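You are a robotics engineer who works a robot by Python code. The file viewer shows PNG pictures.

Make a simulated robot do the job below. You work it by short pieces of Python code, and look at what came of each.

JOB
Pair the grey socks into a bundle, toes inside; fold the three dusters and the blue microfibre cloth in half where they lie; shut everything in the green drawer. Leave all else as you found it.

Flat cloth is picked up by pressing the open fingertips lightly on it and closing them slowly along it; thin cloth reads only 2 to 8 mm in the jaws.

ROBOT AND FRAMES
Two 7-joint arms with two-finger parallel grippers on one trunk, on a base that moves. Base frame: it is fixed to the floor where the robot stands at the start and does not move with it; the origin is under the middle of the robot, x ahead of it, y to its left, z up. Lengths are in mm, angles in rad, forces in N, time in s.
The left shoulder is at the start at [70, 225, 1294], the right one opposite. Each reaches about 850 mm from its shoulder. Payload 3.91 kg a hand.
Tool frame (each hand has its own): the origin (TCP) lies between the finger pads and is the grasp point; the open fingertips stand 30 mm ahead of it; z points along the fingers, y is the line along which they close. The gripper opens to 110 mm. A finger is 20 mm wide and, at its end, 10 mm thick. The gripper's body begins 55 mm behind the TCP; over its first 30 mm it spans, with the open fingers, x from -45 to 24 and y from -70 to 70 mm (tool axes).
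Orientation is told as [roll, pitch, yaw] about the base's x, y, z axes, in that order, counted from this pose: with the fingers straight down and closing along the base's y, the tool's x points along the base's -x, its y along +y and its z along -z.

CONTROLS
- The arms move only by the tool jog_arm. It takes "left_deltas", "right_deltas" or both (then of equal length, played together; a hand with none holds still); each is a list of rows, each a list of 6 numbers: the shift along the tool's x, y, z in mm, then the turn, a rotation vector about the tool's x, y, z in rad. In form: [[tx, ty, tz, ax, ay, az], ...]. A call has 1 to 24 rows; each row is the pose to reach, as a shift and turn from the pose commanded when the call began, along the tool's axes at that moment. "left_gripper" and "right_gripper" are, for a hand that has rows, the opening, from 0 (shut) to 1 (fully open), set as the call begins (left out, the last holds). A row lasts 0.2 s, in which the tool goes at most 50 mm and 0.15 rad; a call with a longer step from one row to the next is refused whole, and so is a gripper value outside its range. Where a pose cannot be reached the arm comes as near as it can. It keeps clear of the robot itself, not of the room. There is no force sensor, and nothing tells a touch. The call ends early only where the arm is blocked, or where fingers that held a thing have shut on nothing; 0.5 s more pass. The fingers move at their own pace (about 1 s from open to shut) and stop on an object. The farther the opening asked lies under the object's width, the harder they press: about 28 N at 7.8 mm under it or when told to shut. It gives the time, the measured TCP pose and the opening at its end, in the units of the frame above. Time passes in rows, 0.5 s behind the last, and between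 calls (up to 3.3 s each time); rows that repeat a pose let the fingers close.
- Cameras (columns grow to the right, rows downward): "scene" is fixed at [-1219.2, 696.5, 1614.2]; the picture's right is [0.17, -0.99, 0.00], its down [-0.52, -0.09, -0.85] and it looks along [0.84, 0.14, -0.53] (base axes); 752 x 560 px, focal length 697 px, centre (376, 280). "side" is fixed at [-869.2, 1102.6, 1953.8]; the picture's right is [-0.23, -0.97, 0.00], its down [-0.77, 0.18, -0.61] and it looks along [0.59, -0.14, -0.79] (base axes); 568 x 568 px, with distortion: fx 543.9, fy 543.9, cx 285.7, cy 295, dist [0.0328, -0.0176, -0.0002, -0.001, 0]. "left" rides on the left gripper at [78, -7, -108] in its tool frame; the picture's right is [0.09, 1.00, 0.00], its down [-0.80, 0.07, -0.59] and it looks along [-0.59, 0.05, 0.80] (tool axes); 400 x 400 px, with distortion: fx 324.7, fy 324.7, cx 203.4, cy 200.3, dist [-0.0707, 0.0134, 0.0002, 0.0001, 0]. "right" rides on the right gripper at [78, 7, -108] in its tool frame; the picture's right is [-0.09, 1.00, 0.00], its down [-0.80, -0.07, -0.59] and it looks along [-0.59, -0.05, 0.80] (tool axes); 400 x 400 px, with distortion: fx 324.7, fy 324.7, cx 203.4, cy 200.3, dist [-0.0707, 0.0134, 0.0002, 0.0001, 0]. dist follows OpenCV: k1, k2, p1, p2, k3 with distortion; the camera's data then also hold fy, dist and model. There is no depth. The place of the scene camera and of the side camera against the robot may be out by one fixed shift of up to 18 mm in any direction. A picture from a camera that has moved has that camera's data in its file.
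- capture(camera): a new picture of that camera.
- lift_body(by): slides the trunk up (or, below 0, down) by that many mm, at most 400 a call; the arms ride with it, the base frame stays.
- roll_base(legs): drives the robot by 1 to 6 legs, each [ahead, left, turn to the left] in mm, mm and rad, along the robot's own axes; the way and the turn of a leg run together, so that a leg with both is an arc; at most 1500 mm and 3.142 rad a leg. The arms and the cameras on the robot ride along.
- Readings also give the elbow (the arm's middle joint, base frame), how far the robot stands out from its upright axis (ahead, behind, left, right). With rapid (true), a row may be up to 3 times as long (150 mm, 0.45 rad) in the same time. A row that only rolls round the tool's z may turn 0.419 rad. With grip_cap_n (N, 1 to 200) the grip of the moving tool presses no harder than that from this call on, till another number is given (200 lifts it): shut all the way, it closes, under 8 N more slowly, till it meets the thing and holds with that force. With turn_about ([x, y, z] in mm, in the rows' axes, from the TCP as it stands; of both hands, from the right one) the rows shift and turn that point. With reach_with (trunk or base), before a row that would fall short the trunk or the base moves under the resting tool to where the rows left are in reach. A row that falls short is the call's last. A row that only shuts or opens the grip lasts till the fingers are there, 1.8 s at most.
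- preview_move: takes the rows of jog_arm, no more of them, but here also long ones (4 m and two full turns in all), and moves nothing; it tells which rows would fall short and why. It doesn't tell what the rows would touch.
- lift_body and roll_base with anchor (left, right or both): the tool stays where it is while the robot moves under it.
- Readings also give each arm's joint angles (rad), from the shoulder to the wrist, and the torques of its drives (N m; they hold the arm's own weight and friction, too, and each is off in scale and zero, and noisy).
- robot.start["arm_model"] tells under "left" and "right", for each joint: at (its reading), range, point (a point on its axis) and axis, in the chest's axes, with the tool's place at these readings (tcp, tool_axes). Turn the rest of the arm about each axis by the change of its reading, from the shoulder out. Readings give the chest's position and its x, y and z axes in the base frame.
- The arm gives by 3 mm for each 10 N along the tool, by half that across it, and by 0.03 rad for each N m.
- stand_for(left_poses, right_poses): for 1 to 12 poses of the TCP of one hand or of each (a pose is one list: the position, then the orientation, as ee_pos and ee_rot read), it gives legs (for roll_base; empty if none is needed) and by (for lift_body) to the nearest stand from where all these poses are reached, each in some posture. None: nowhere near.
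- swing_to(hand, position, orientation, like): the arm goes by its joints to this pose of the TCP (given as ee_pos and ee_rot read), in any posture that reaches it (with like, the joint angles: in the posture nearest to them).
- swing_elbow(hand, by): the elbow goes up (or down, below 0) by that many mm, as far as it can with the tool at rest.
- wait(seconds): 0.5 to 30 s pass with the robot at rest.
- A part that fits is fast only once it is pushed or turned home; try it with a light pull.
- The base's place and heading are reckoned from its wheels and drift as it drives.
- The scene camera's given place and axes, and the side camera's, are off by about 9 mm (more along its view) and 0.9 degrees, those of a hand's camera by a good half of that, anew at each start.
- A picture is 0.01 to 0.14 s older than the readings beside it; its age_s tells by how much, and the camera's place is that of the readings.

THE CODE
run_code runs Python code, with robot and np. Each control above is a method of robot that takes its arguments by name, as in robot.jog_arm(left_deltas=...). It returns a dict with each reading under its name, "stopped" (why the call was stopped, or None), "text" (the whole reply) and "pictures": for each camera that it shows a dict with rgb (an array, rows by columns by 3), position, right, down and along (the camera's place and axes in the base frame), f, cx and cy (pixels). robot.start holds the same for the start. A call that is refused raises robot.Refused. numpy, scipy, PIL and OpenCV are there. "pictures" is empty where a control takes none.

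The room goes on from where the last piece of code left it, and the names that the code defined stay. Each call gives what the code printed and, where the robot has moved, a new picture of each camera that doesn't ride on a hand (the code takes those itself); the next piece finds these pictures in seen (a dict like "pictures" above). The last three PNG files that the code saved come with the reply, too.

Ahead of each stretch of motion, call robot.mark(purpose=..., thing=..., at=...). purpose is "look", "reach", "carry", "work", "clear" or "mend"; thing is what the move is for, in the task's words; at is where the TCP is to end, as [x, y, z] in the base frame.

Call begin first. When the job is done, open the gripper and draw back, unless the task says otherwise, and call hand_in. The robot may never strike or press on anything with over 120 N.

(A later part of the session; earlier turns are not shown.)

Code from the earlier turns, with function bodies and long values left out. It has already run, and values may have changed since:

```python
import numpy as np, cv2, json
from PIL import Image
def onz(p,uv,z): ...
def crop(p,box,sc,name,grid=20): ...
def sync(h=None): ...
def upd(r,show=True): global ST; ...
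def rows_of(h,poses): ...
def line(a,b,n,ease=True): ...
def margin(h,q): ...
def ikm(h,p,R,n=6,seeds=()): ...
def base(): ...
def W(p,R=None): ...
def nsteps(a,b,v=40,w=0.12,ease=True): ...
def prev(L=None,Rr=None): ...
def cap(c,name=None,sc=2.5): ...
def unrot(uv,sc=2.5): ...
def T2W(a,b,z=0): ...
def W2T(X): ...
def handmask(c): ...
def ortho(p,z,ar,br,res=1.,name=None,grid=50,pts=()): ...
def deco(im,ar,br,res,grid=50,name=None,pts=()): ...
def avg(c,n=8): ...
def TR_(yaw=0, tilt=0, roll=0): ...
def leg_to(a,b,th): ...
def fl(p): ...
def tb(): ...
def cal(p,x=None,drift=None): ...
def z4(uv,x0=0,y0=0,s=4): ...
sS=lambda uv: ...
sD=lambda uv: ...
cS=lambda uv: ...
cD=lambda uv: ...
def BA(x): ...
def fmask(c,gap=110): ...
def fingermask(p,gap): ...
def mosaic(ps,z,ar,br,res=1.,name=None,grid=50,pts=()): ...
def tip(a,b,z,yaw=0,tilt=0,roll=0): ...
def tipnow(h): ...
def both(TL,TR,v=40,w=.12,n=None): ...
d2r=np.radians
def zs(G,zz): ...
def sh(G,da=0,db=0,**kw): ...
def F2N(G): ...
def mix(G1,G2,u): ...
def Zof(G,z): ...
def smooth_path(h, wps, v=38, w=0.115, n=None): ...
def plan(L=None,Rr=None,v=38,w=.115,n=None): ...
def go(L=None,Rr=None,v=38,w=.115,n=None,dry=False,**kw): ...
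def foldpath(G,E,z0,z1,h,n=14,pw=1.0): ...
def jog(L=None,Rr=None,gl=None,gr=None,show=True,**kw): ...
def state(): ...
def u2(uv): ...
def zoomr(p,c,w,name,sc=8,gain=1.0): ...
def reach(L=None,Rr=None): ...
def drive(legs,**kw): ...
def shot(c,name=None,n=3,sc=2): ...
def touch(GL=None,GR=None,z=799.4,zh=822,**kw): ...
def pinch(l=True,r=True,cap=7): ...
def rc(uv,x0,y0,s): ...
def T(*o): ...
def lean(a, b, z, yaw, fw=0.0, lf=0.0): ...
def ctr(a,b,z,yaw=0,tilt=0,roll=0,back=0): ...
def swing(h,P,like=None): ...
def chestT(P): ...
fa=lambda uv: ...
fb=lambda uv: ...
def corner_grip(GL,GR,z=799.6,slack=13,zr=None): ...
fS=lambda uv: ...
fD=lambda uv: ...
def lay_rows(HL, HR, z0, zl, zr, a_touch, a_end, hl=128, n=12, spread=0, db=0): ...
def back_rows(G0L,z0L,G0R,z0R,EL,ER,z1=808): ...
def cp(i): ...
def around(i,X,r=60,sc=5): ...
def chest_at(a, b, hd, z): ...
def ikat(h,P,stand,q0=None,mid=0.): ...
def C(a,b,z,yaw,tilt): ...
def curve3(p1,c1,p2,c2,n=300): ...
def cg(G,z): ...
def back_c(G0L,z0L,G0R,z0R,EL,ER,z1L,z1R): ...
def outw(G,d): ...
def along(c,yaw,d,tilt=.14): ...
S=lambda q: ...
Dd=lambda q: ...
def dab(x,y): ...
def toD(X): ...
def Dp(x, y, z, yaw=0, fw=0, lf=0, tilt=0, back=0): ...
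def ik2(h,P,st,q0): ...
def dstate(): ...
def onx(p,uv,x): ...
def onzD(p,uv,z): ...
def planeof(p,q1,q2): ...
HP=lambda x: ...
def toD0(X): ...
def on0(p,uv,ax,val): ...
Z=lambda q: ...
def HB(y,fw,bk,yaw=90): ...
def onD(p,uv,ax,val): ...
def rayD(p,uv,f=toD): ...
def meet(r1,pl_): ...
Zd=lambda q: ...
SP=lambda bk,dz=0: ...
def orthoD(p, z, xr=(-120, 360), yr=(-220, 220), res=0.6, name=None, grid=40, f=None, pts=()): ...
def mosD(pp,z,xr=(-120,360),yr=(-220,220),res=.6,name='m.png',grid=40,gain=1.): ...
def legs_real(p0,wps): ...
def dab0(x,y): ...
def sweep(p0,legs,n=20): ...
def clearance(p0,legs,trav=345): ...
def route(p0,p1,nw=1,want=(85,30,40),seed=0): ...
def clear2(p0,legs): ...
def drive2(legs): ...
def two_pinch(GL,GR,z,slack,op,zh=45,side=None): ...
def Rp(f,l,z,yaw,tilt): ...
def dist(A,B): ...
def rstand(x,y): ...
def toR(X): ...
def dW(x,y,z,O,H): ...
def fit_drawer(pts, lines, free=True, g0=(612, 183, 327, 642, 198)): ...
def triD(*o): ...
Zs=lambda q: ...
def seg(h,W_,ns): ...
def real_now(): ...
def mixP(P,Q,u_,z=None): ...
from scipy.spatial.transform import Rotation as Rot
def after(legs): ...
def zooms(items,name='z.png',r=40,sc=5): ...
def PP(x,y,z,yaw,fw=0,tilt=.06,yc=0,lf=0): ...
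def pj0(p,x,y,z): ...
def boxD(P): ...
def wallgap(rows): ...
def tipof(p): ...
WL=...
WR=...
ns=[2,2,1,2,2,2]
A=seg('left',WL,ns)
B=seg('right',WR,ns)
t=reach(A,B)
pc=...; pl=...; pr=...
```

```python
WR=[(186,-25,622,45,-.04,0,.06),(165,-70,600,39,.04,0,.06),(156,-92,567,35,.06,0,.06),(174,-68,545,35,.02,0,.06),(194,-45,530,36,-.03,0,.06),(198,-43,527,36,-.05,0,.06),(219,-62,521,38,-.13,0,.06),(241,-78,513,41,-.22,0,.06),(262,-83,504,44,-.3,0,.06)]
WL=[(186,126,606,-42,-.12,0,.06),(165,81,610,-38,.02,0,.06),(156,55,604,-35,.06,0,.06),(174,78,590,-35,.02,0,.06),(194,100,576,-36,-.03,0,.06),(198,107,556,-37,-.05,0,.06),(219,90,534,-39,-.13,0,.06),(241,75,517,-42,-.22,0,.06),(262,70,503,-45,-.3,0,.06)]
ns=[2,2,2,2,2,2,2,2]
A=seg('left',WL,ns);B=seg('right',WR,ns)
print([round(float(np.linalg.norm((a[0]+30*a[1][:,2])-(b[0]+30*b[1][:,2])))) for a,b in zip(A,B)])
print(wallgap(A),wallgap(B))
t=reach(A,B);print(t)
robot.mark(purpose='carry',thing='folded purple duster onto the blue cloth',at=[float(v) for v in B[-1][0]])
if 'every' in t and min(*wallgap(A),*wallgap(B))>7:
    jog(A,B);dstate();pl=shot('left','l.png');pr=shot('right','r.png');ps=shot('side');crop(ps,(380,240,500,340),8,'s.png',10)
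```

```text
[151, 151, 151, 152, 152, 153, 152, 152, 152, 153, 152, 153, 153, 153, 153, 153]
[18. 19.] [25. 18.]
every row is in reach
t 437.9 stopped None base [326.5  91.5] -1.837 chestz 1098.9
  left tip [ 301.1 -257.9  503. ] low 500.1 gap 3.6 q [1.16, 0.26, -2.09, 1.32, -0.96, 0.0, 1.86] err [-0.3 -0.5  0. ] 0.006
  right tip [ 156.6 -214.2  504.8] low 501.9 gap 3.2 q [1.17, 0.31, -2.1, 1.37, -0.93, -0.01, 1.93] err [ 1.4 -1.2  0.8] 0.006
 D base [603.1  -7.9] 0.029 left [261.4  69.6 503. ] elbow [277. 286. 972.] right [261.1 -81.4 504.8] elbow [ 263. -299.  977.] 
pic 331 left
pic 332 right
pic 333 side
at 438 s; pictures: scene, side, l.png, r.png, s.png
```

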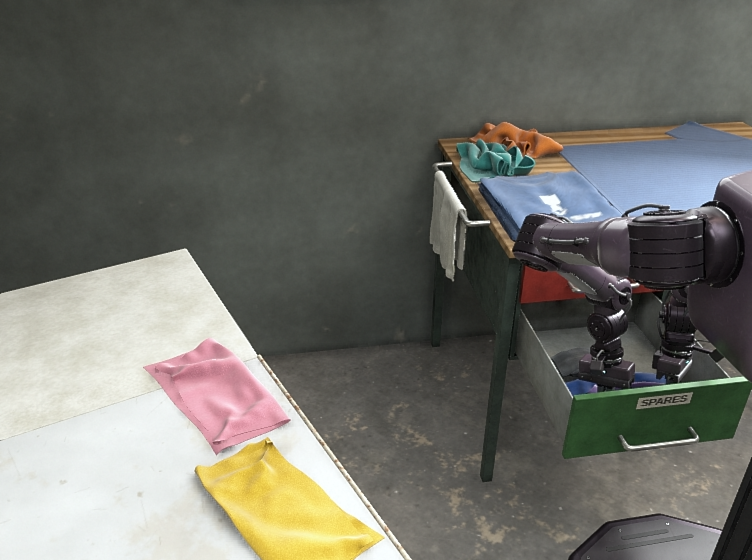

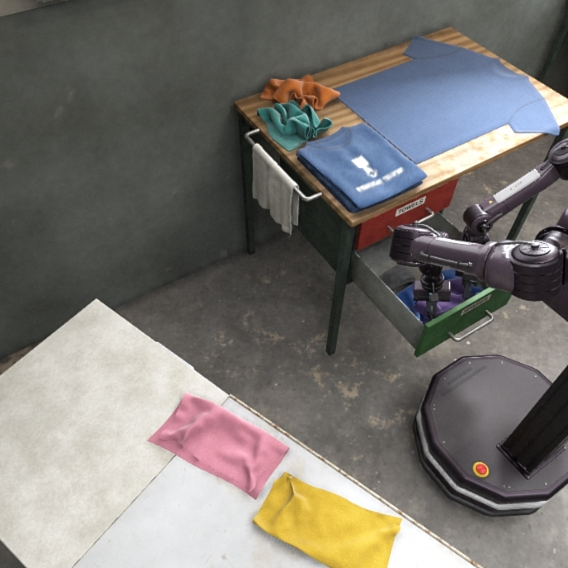

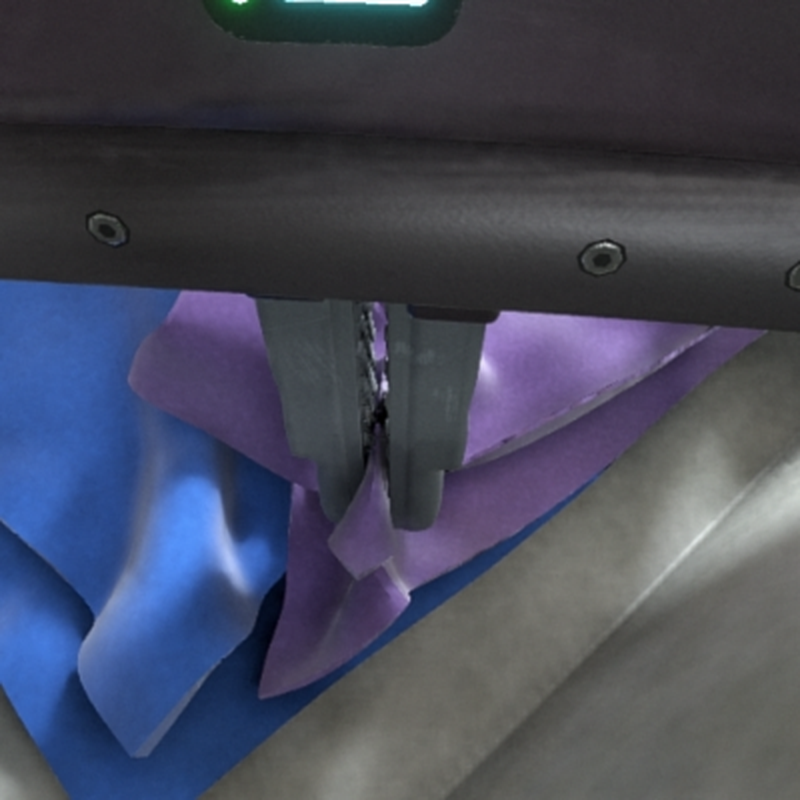

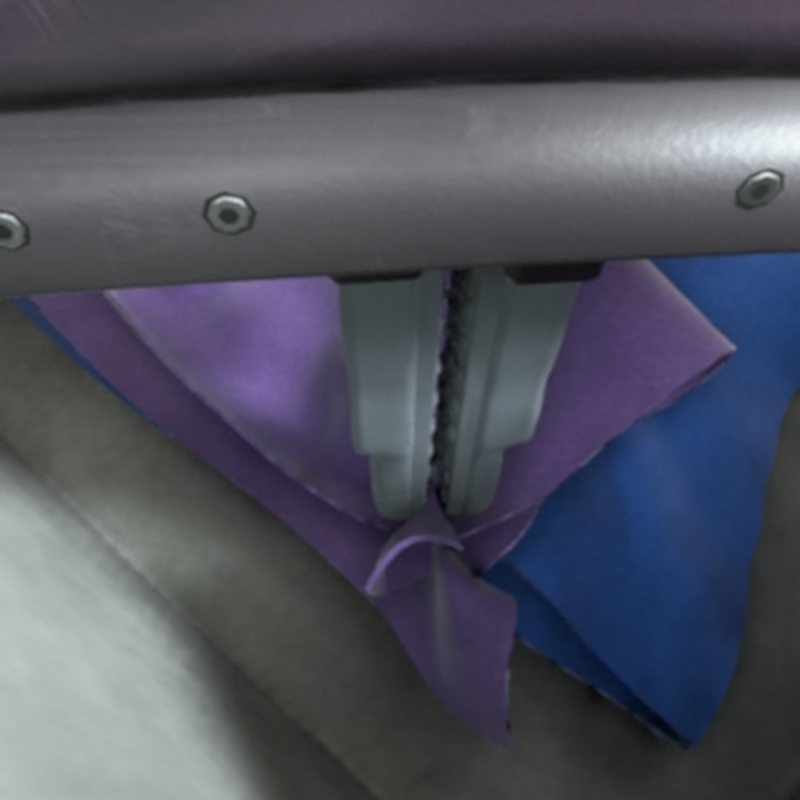

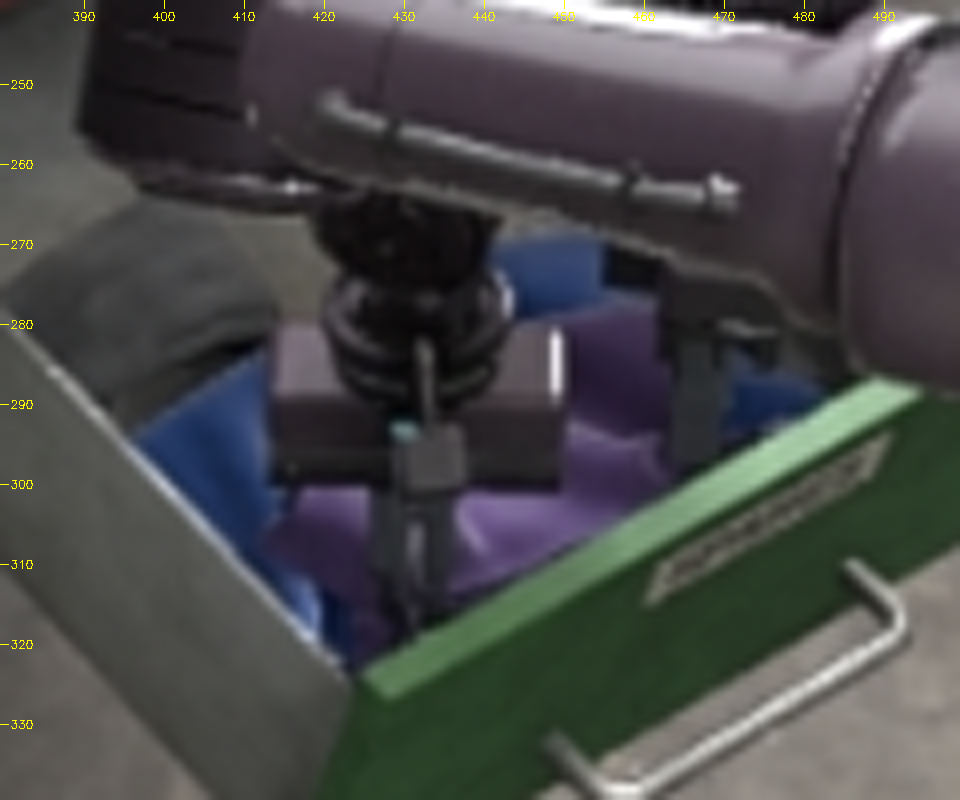

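```python
WL=[(262,70,503,-45,-.3,0,.06),(264,70,495,-45,-.3,0,.06)]
WR=[(262,-83,504,44,-.3,0,.06),(264,-83,495,44,-.3,0,.06)]
A=seg('left',WL,[1]);B=seg('right',WR,[1])
WL2=[(264,70,495,-45,-.3,0,.06),(264,70,494,-45,-.3,0,.06),(266,73,494,-45,-.3,0,.06),(268,77,496,-45,-.3,0,.06),(268,78,505,-45,-.3,0,.06),(266,79,525,-45,-.28,0,.06),(258,82,565,-45,-.22,0,.06),(246,86,610,-45,-.14,0,.06),(236,90,650,-45,-.08,0,.06),(230,92,675,-45,-.05,0,.06)]
WR2=[(x_,-y_-13,z_,-yw_,f_,l_,t_) for x_,y_,z_,yw_,f_,l_,t_ in WL2]
A2=seg('left',WL2,[1]*9);B2=seg('right',WR2,[1]*9)
print(wallgap(A+A2),wallgap(B+B2))
t=reach(A+A2,B+B2);print(t)
if 'every' in t and min(*wallgap(A+A2),*wallgap(B+B2))>7:
    jog(A,B,show=False)
    robot.mark(purpose='clear',thing='folded purple duster',at=[float(v) for v in B2[-1][0]])
    jog(A2,B2,gl=44/110,gr=44/110,grip_cap_n=200);dstate();pl=shot('left','l.png');pr=shot('right','r.png')
    mosD([pl,pr],490,xr=(0,340),yr=(-200,200),res=.45,gain=1.3,grid=20)
```

```text
[22. 13.] [19. 13.]
every row is in reach
t 441.4 stopped None base [326.5  91.5] -1.837 chestz 1099.7
  left tip [ 314. -295.  675.] low 673.8 gap 43.4 q [1.53, 0.55, -1.98, 1.94, -1.14, -0.17, 2.12] err [ 0.7 -0.6  0. ] 0.004
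  right tip [ 127.1 -237.9  675. ] low 673.9 gap 43.8 q [1.55, 0.58, -2.01, 1.98, -1.12, -0.18, 2.16] err [ 2.3 -0.8  0. ] 0.002
 D base [603.1  -7.9] 0.029 left [229.7  92.8 675. ] elbow [ 281.  365. 1081.] right [ 229.9 -102.7  675. ] elbow [ 265. -375. 1085.] 
pic 334 left
pic 335 right
at 441 s; pictures: scene, side, l.png, r.png, m.png
```

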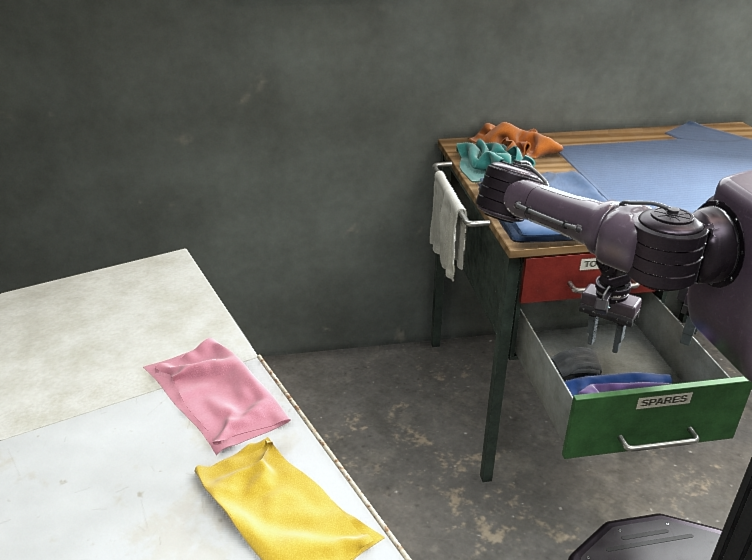

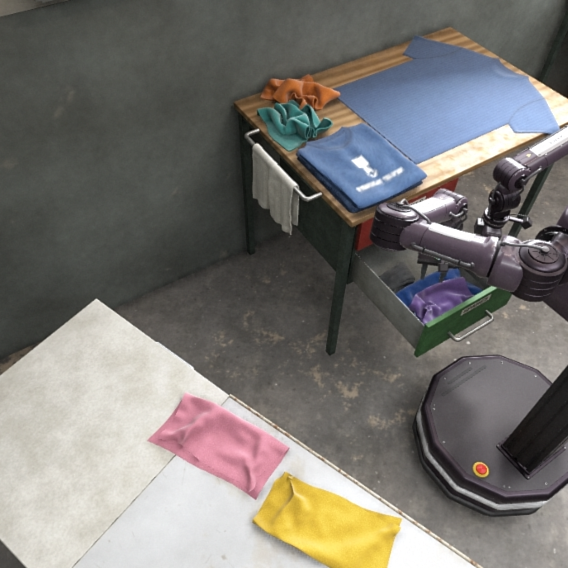

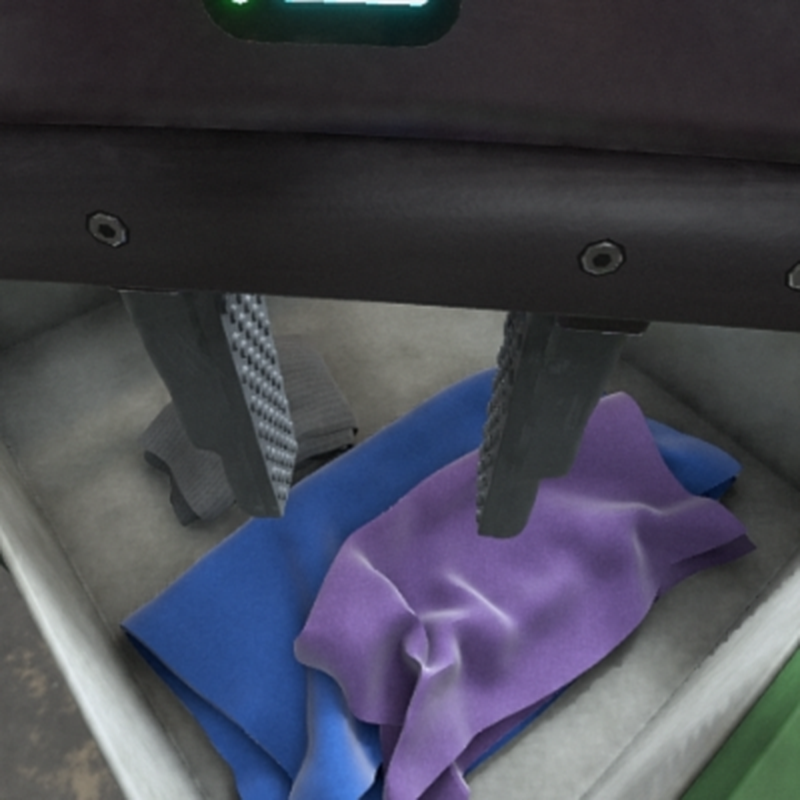

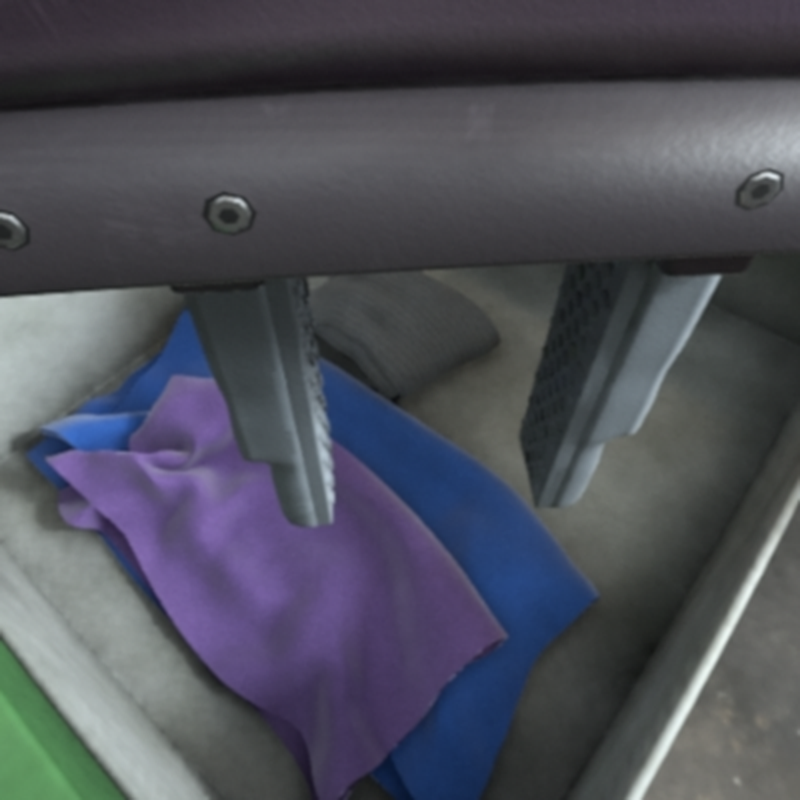

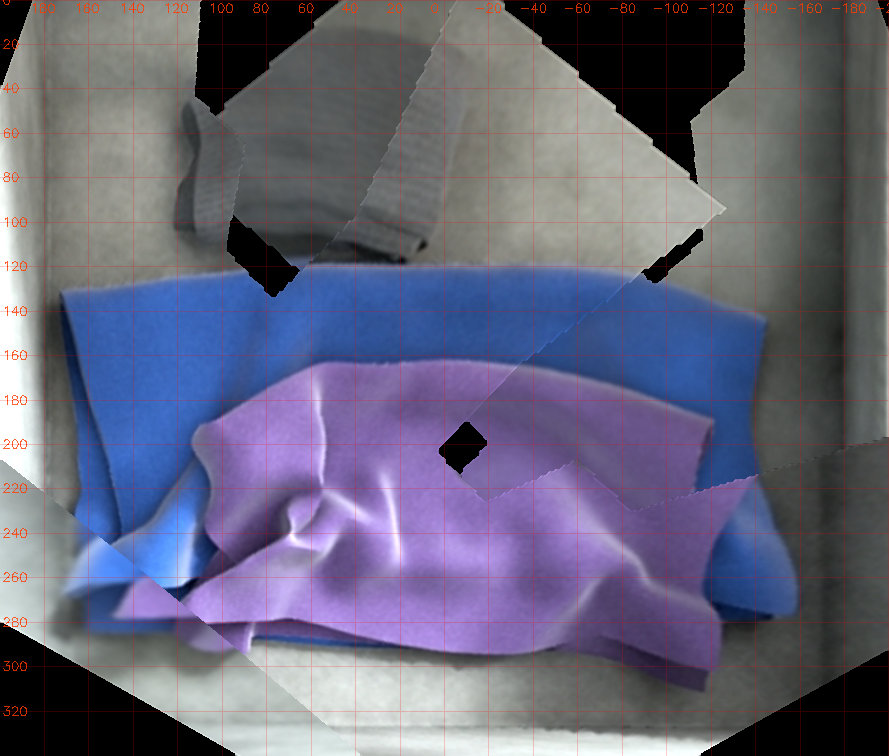

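```python
a=Image.open('r.png').crop((20,350,270,600)).resize((750,750),Image.BICUBIC);b=Image.open('l.png').crop((270,550,520,800)).resize((750,750),Image.BICUBIC)
z_=np.hstack([np.array(a),np.array(b)]).astype(float);Image.fromarray((255*(z_/255)**.65).astype(np.uint8)).save('z.png')
ps=shot('side');crop(ps,(390,255,490,335),10,'s.png',10)
print(triD((pl,u2((422,668))),(pr,u2((185,462)))),triD((pl,u2((297,645))),(pr,u2((172,377)))),triD((pl,u2((623,393))),(pr,u2((507,637)))))
```

```text
pic 336 side
(array([234.,  72., 501.]), [7.3, 7.3]) (array([200., 113., 517.]), [1.9, 1.9]) (array([ 199., -123.,  514.]), [2.0, 2.0])
at 441 s; pictures: z.png, s.png
```

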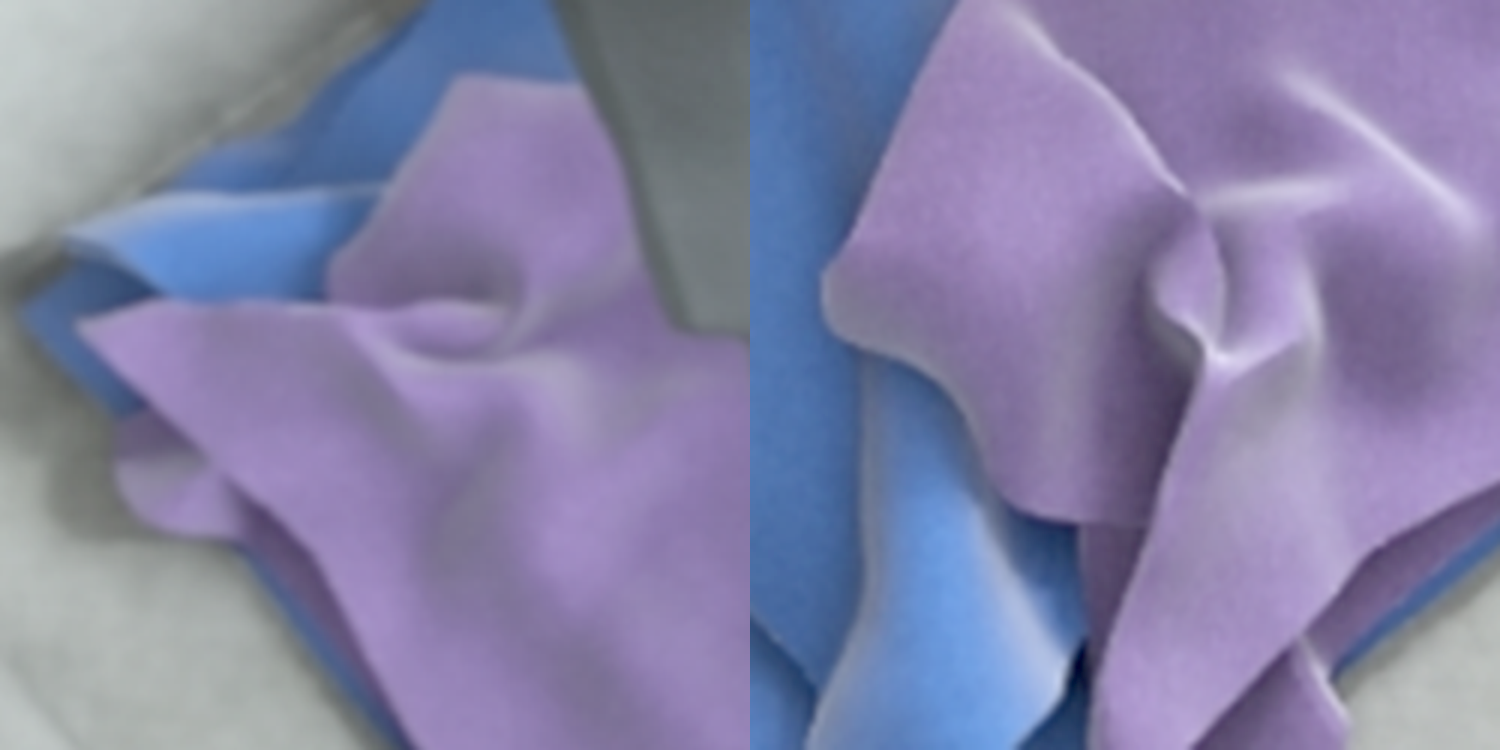

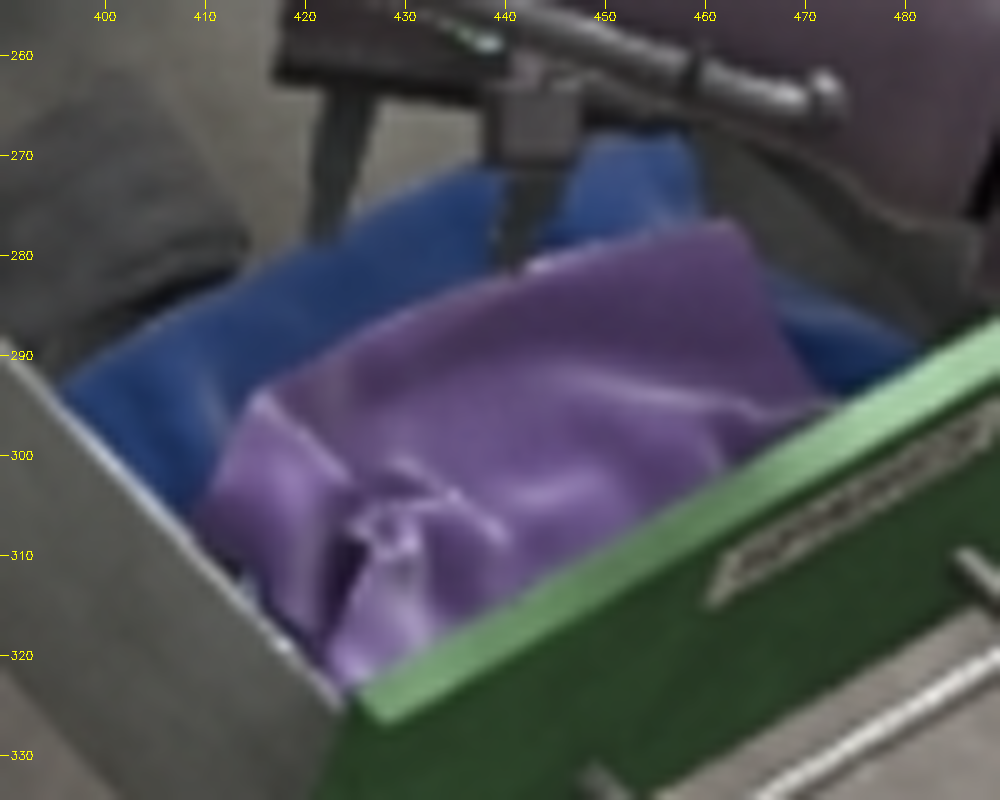

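```python
print('blue L crease',triD((pl,u2((122,625))),(pr,u2((187,310)))))
print('blue R crease',triD((ps,(458,267.5)),(pr,u2((598,597)))))
print('purple R crease',triD((ps,(463,276.7)),(pr,u2((507,637)))),triD((ps,(463,276.7)),(pl,u2((626,394)))))
print('purple K',triD((ps,(415.7,293.7)),(pl,u2((355,540)))))
print('purple E',triD((ps,(408.5,306.5)),(pl,u2((297,645)))))
print('ridge',triD((ps,(428.5,309.5)),(pl,u2((425,668)))))
print('sock',triD((pl,u2((357,430))),(pr,u2((397,398)))))
print('top corner',triD((ps,(423,322)),(pr,u2((47,458)))))
```

```text
blue L crease (array([142., 171., 499.]), [5.1, 5.1])
blue R crease (array([ 152., -145.,  499.]), [3.2, 3.2])
purple R crease (array([ 197., -123.,  508.]), [2.1, 2.1]) (array([ 209., -107.,  530.]), [1.8, 1.8])
purple K (array([168.,  57., 501.]), [2.8, 2.8])
purple E (array([194., 111., 499.]), [1.9, 1.9])
ridge (array([244.,  75., 515.]), [0.5, 0.5])
sock (array([114.,  11., 495.]), [0.2, 0.2])
top corner (array([275., 124., 517.]), [2.9, 2.9])
at 441 s; pictures: none, as the robot has not moved
```

```python
pc=shot('scene');ps=shot('side')
m1=mosaic([ps],803,(940,1280),(-560,80),.6,'m.png',40);m2=mosaic([pc],803,(940,1280),(-560,80),.6,'c.png',40)
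REAL=real_now();print(REAL)
```

```text
pic 337 scene
pic 338 side
[323.39918369 104.47286303  -1.88019571]
at 441 s; pictures: m.png, c.png
```

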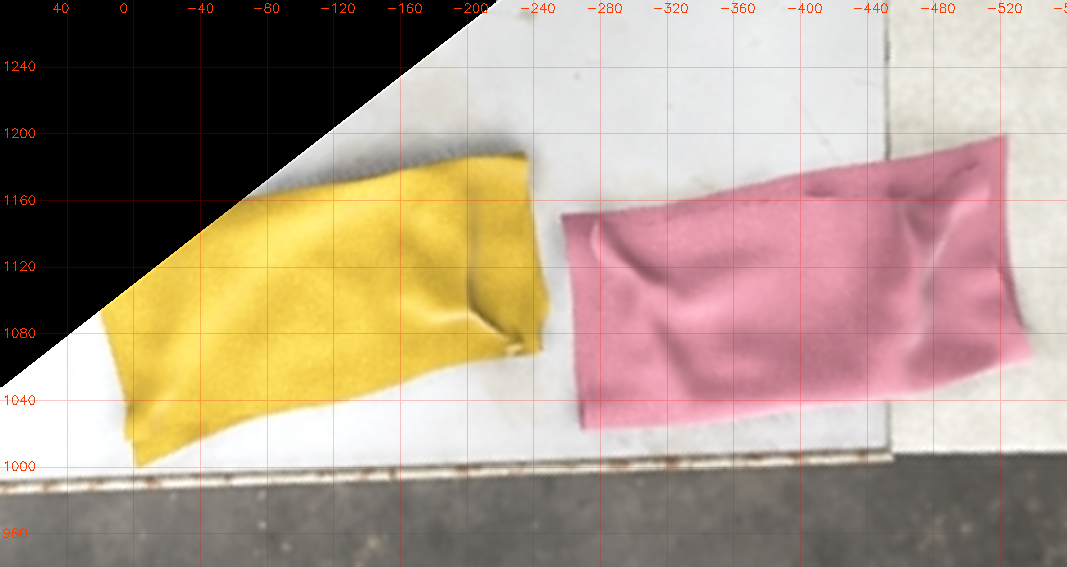

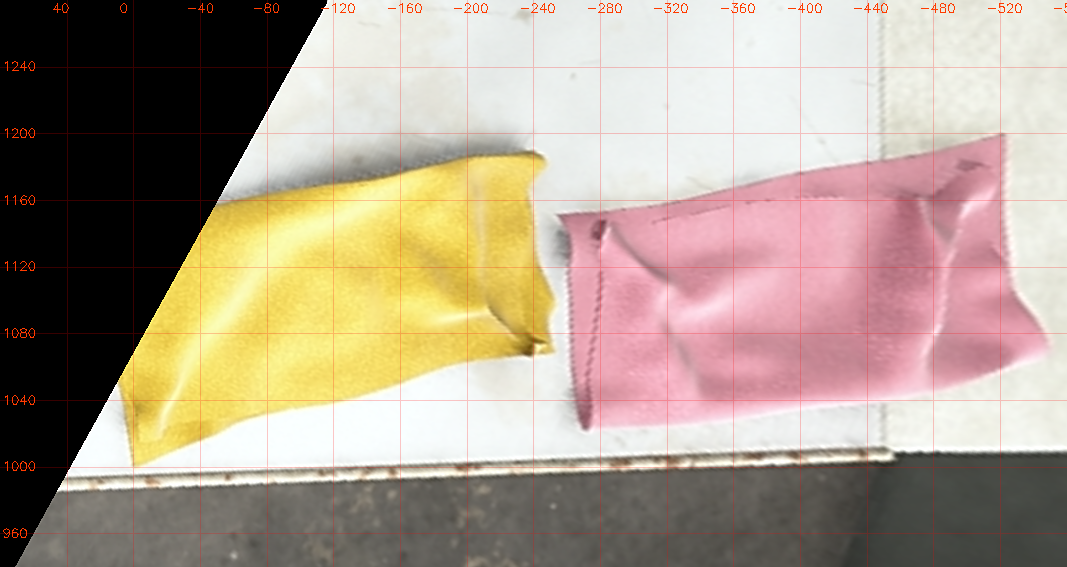

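```python
seqL=[Rp(400,100,800,-62,.03),Rp(385,105,890,-88,0),Rp(365,105,803,-90,0),Rp(400,105,1000,-90,0),Dp(150,105,640,-90,0),Dp(220,105,600,-90,-.1),Dp(268,105,515,-90,-.4)]
seqR=[Rp(400,-100,800,62,.03),Rp(385,-105,890,88,0),Rp(365,-105,803,90,0),Rp(400,-105,1000,90,0),Dp(150,-105,640,90,0),Dp(220,-105,600,90,-.1),Dp(268,-105,515,90,-.4)]
print(reach(seqL,seqR))
print(wallgap(seqL[-3:]),wallgap(seqR[-3:]))
TGT=np.array([670,-385,.12])
legs=route(REAL,TGT,1,want=(85,30,40))
```

```text
every row is in reach
[18. 28.] [18. 28.]
[[672.51, -381.08, -1.88], [670.0, -385.0, 0.12]] [[355.94, 480.56, -0.0], [1.7, -5.27, 2.0]] [ 83.  39. 104.] 11.2
at 441 s; pictures: scene, side
```

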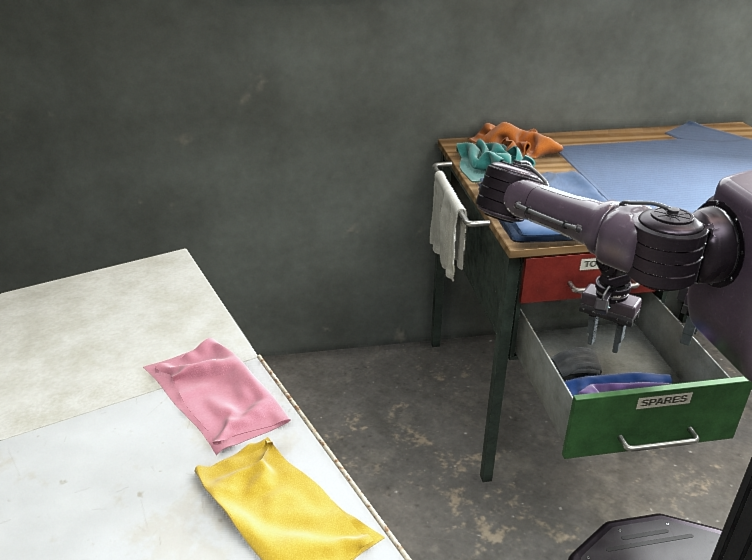

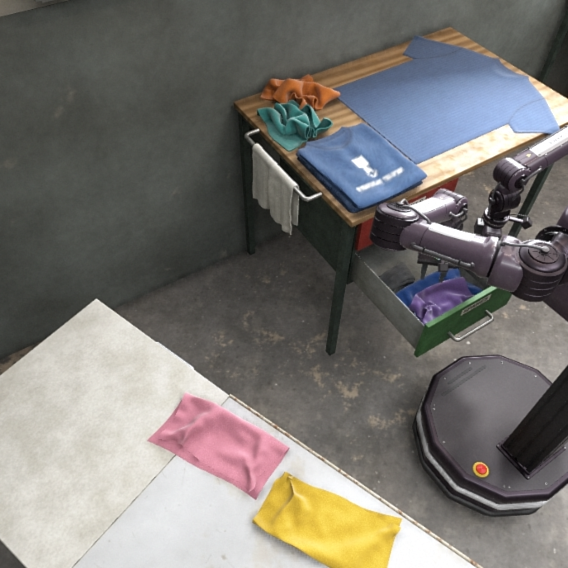

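```python
legs=[[357.,482.,0.],[0,0,2.0]]
x_,y_,h_=after(legs)
robot.mark(purpose='reach',thing='folded pink duster',at=[float(x_+375*np.cos(h_)+105*np.sin(h_)),float(y_+375*np.sin(h_)-105*np.cos(h_)),833.])
ok=go([Rp(382,103,790,-66,.03),Rp(390,105,895,-88,0)],[Rp(382,-101,790,66,.03),Rp(390,-105,895,88,0)],v=40,w=.13)
if ok:
    r=drive2(legs)
    pl=shot('left','l.png');pr=shot('right','r.png')
    B_=W2T([*base()[:2],0]);m=mosaic([pl,pr],803,(960,1260),(int(B_[1])-210,int(B_[1])+210),.45,'m.png',25)
```

```text
t 443.5 stopped None base [326.5  91.6] -1.837 chestz 1099.7
  left tip [ 325.9 -312.9  895.5] low 895.5 gap 43.4 q [2.25, 0.57, -2.0, 2.12, -1.24, 0.45, 1.54] err [ 0.9 -0.6  0.5] 0.005
  right tip [ 124.7 -258.2  895.7] low 895.5 gap 43.8 q [2.27, 0.54, -2.02, 2.12, -1.21, 0.46, 1.56] err [ 2.1 -1.   0.7] 0.005
t 451.5 stopped None base [ 690.1 -373.1] 0.153 chestz 1099.7
  left tip [1061.1 -207.2  895.2] low 895.2 gap 43.4 q [2.25, 0.57, -2.0, 2.12, -1.24, 0.45, 1.54] err [ 0. -0.  0.] 0.0
  right tip [1093.  -413.1  895.4] low 895.3 gap 43.8 q [2.26, 0.54, -2.01, 2.12, -1.21, 0.46, 1.57] err [ 0. -0.  0.] 0.0
time: 451.5 | left_ee_pos: [-505.4, 955.7, 925.2] | left_ee_rot: [0.0, -0.004, 0.869] | left_finger_gap: 43.4 | left_joint angles: [2.248, 0.571, -1.998, 2.124, -1.237,
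pic 339 left
pic 340 right
at 451 s; pictures: scene, side, l.png, r.png, m.png
```

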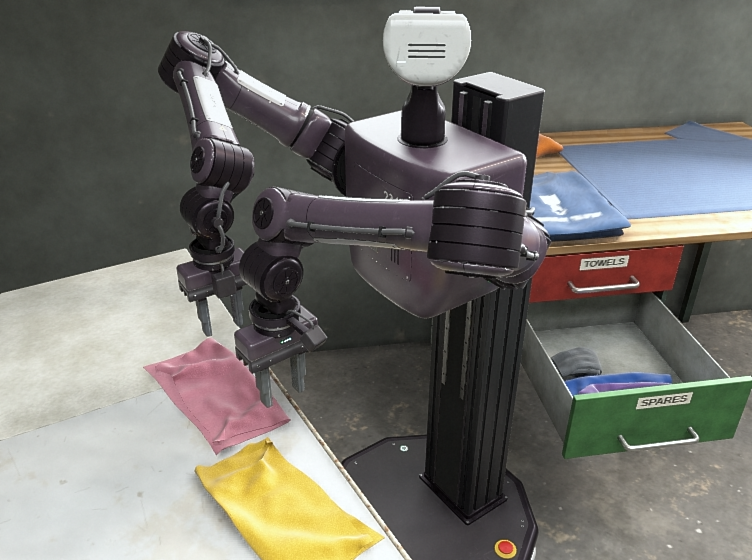

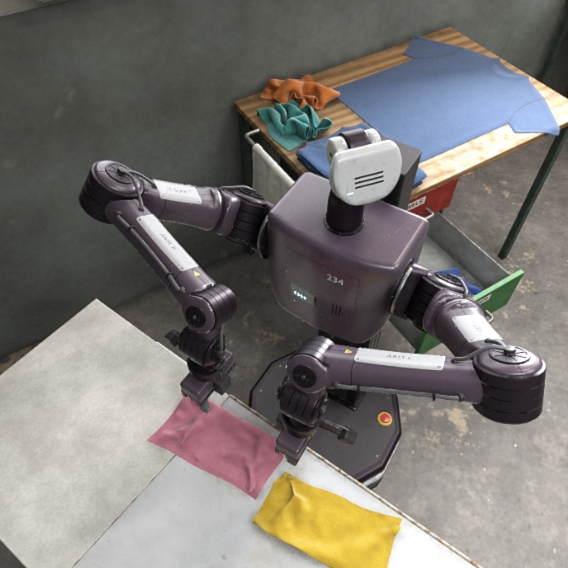

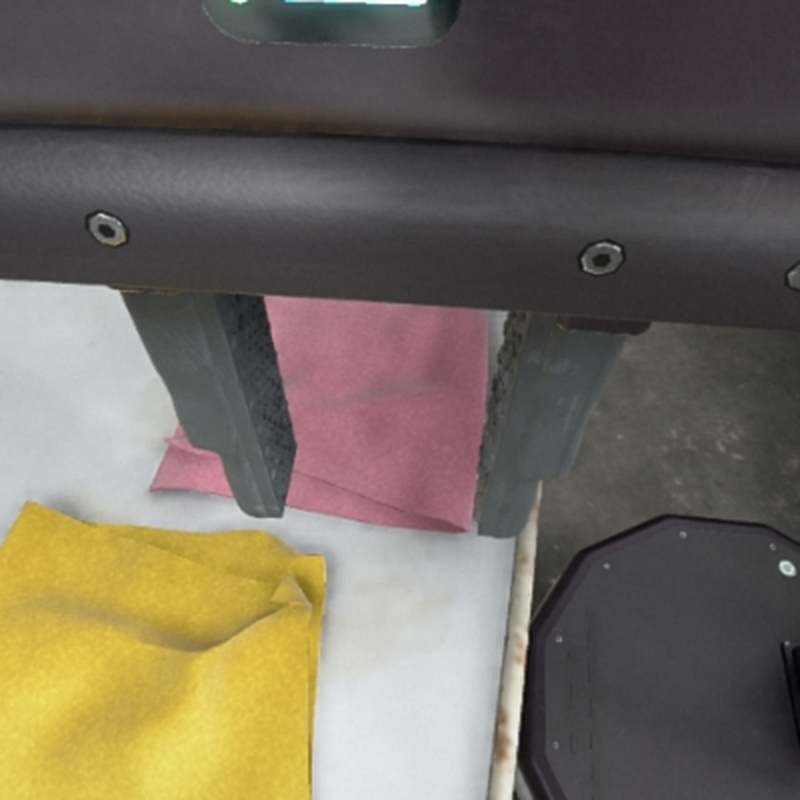

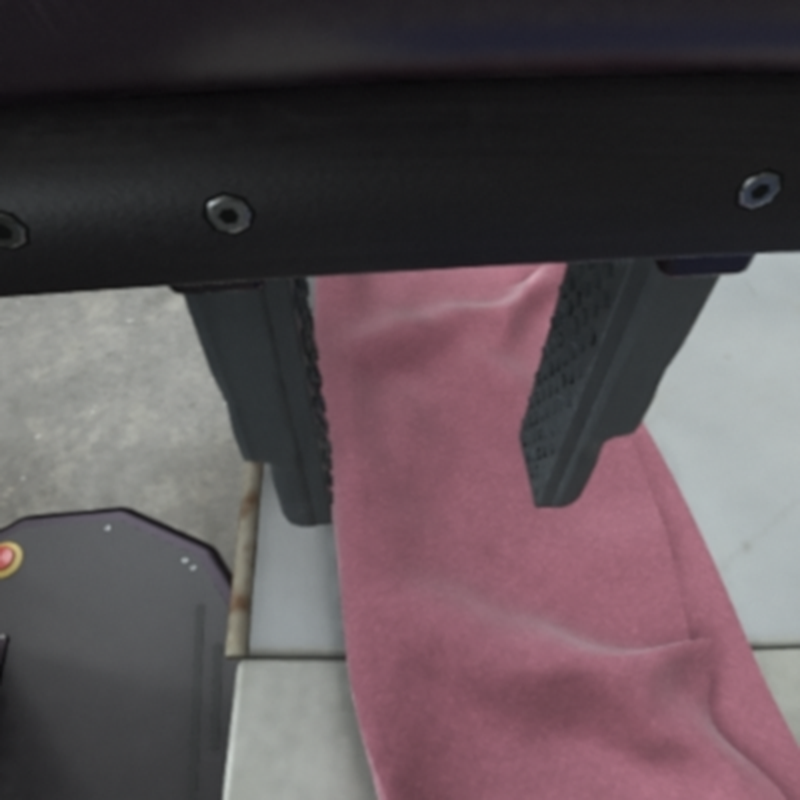

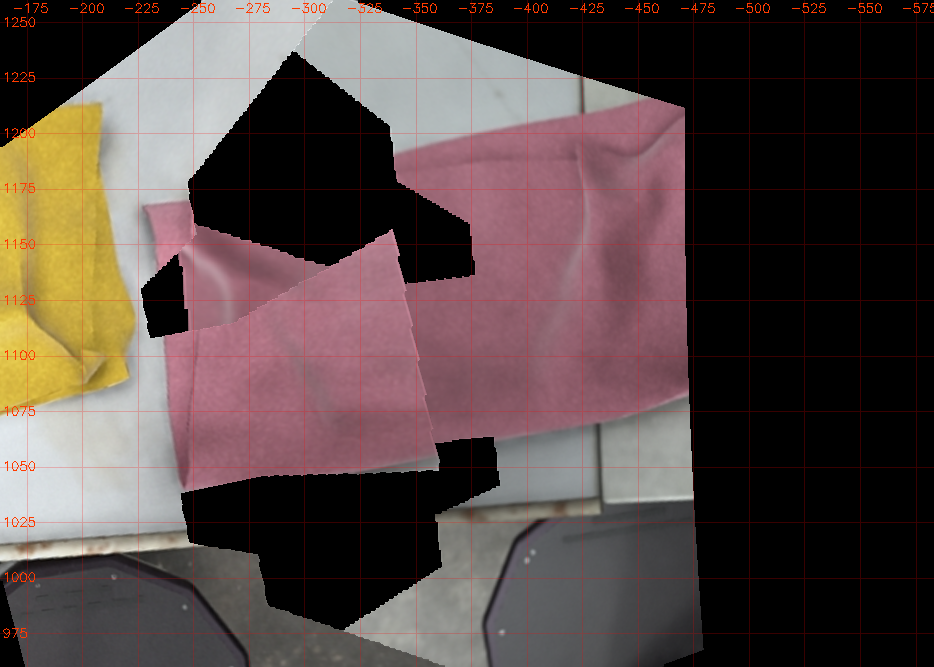

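```python
for uv in[(469,530),(474,490),(480,420),(486,340)]: print('L',W2T(onz(pl,u2(uv),805)).round(1))
for uv in[(334,520),(342,600),(348,660),(358,720),(378,795)]: print('R',W2T(onz(pr,u2(uv),805)).round(1))
zooms([('l.png',(469,530)),('l.png',(480,420)),('r.png',(358,720)),('r.png',(376,790))],r=30,sc=5)
```

```text
L [1039.7 -245.3  805. ]
L [1041.5 -262.8  805. ]
L [1046.  -296.8  805. ]
L [1052.4 -342.8  805. ]
R [1061.7 -382.5  805. ]
R [1067.2 -412.9  805. ]
R [1070.7 -433.2  805. ]
R [1075.2 -451.6  805. ]
R [1082.6 -472.5  805. ]
at 451 s; pictures: z.png
```

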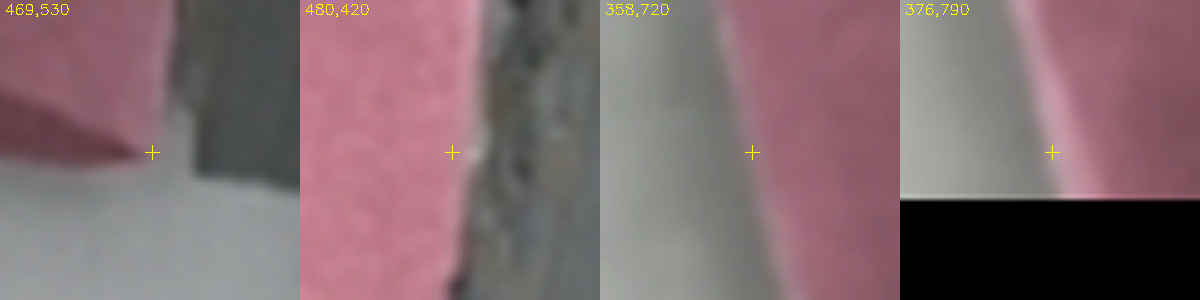

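```python
def FG(c,phi,side,z,d=16.5,drop=1.2,op=40):
    # grip at a fold: c on the fold, phi = heading from the fold into the cloth, side=+1 left hand
    a_,b_=c[0]+d*np.cos(d2r(phi)),c[1]+d*np.sin(d2r(phi))
    n=T2W(np.cos(d2r(phi)),np.sin(d2r(phi)),0)-T2W(0,0,0)
    R=TR_(d2r(hd_(phi)-90*side),0,0)
    ax=np.cross(n,[0,0,1.]);R=Rot.from_rotvec(ax*drop/(op+10)).as_matrix()@R
    return (T2W(a_,b_,z)-30*R[:,2],R)
def hd_(phi): return phi if abs(phi)<90 else (phi-180 if phi>0 else phi+180)
cL,cR=(1043.2,-278),(1084,-478);phL,phR=9,14
P=FG(cL,phL,1,800)
for s_ in(1,-1): print(W2T(P[0]+P[1]@np.array([0,25*s_,30.])).round(1))
P=FG(cR,phR,-1,800)
for s_ in(1,-1): print(W2T(P[0]+P[1]@np.array([0,25*s_,30.])).round(1))
A,B=plan([FG(cL,phL,1,845),FG(cL,phL,1,812)],[FG(cR,phR,-1,845),FG(cR,phR,-1,812)],v=30)
A+=[FG(cL,phL,1,z_) for z_ in(804,800.2)];B+=[FG(cR,phR,-1,z_) for z_ in(804,800.2)]
t=reach(A,B);print(len(A),t)
robot.mark(purpose='reach',thing='folded pink duster',at=[float(v) for v in B[-1][0]])
if 'every' in t:
    jog(A,B,gl=40/110,gr=40/110,grip_cap_n=200);pl=shot('left','l.png');pr=shot('right','r.png')
```

```text
[1084.2 -271.5  800.6]
[1034.8 -279.3  799.4]
[1075.8 -480.1  799.4]
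[1124.3 -468.   800.6]
8 every row is in reach
t 453.5 stopped None base [ 690.1 -373.1] 0.151 chestz 1099.6
  left tip [1059.9 -277.   801.8] low 801.1 gap 40.4 q [2.02, 0.31, -2.04, 2.05, -1.1, 0.21, 1.7] err [ 0.2 -1.6  1.6] 0.004
  right tip [1100.2 -475.6  801.8] low 801.1 gap 39.6 q [2.13, 0.7, -2.23, 2.19, -1.1, 0.16, 1.31] err [ 0.2 -1.7  1.6] 0.003
pic 341 left
pic 342 right
at 453 s; pictures: scene, side, l.png, r.png
```

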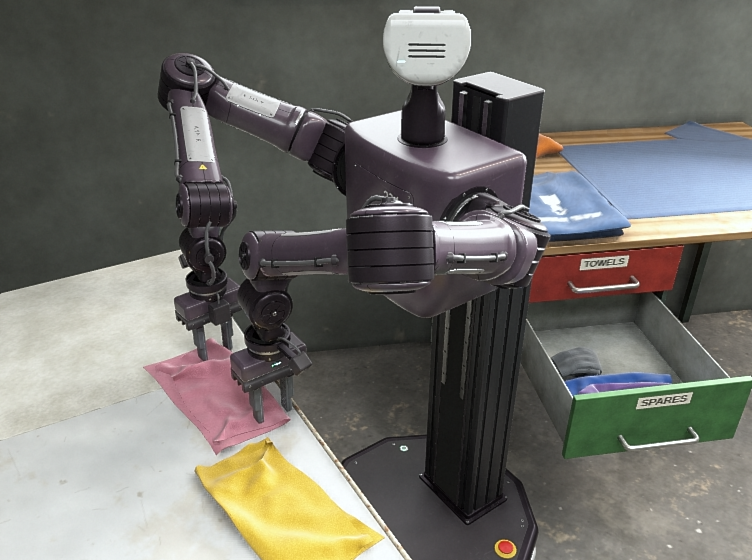

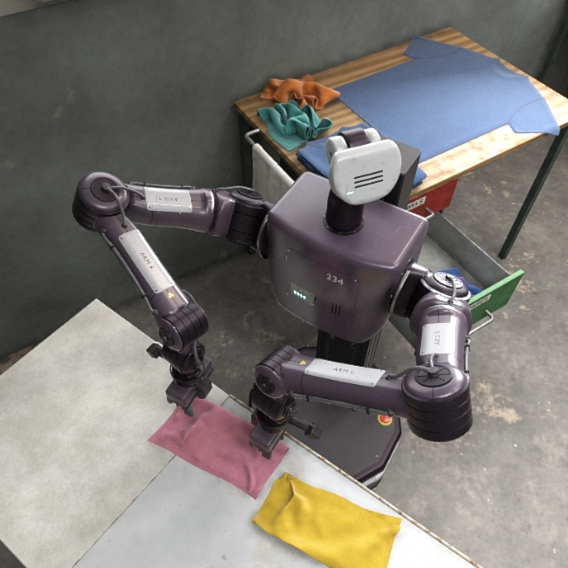

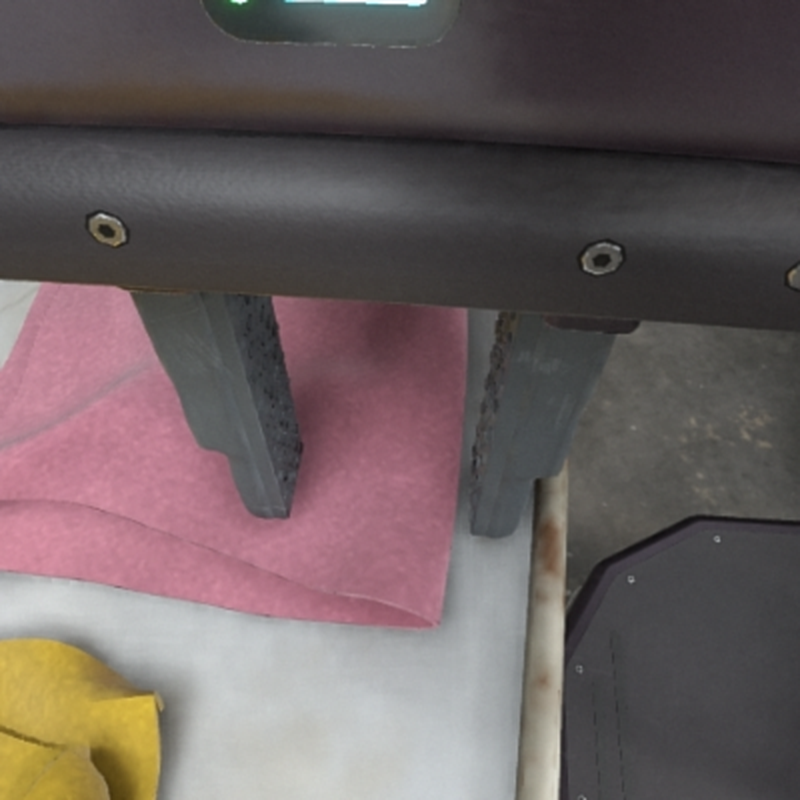

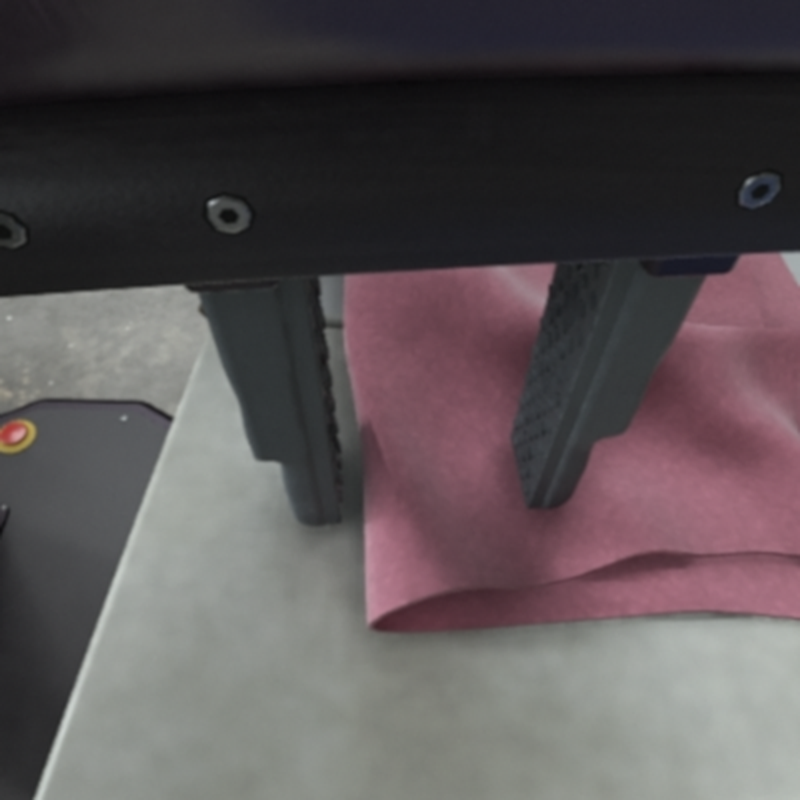

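```python
pinch()
pl=shot('left','l.png');pr=shot('right','r.png')
```

```text
t 456.2 stopped None base [ 690.1 -373.1] 0.151 chestz 1099.5
  left tip [1060.4 -276.8  802.1] low 801.8 gap 12.0 q [2.02, 0.3, -2.04, 2.05, -1.1, 0.21, 1.7] err [ 0.9 -1.5  1.9] 0.005
  right tip [1099.9 -474.8  802.3] low 802.0 gap 11.0 q [2.13, 0.69, -2.22, 2.19, -1.1, 0.16, 1.31] err [-0.2 -0.7  2.1] 0.004
pic 343 left
pic 344 right
at 456 s; pictures: scene, side, l.png, r.png
```

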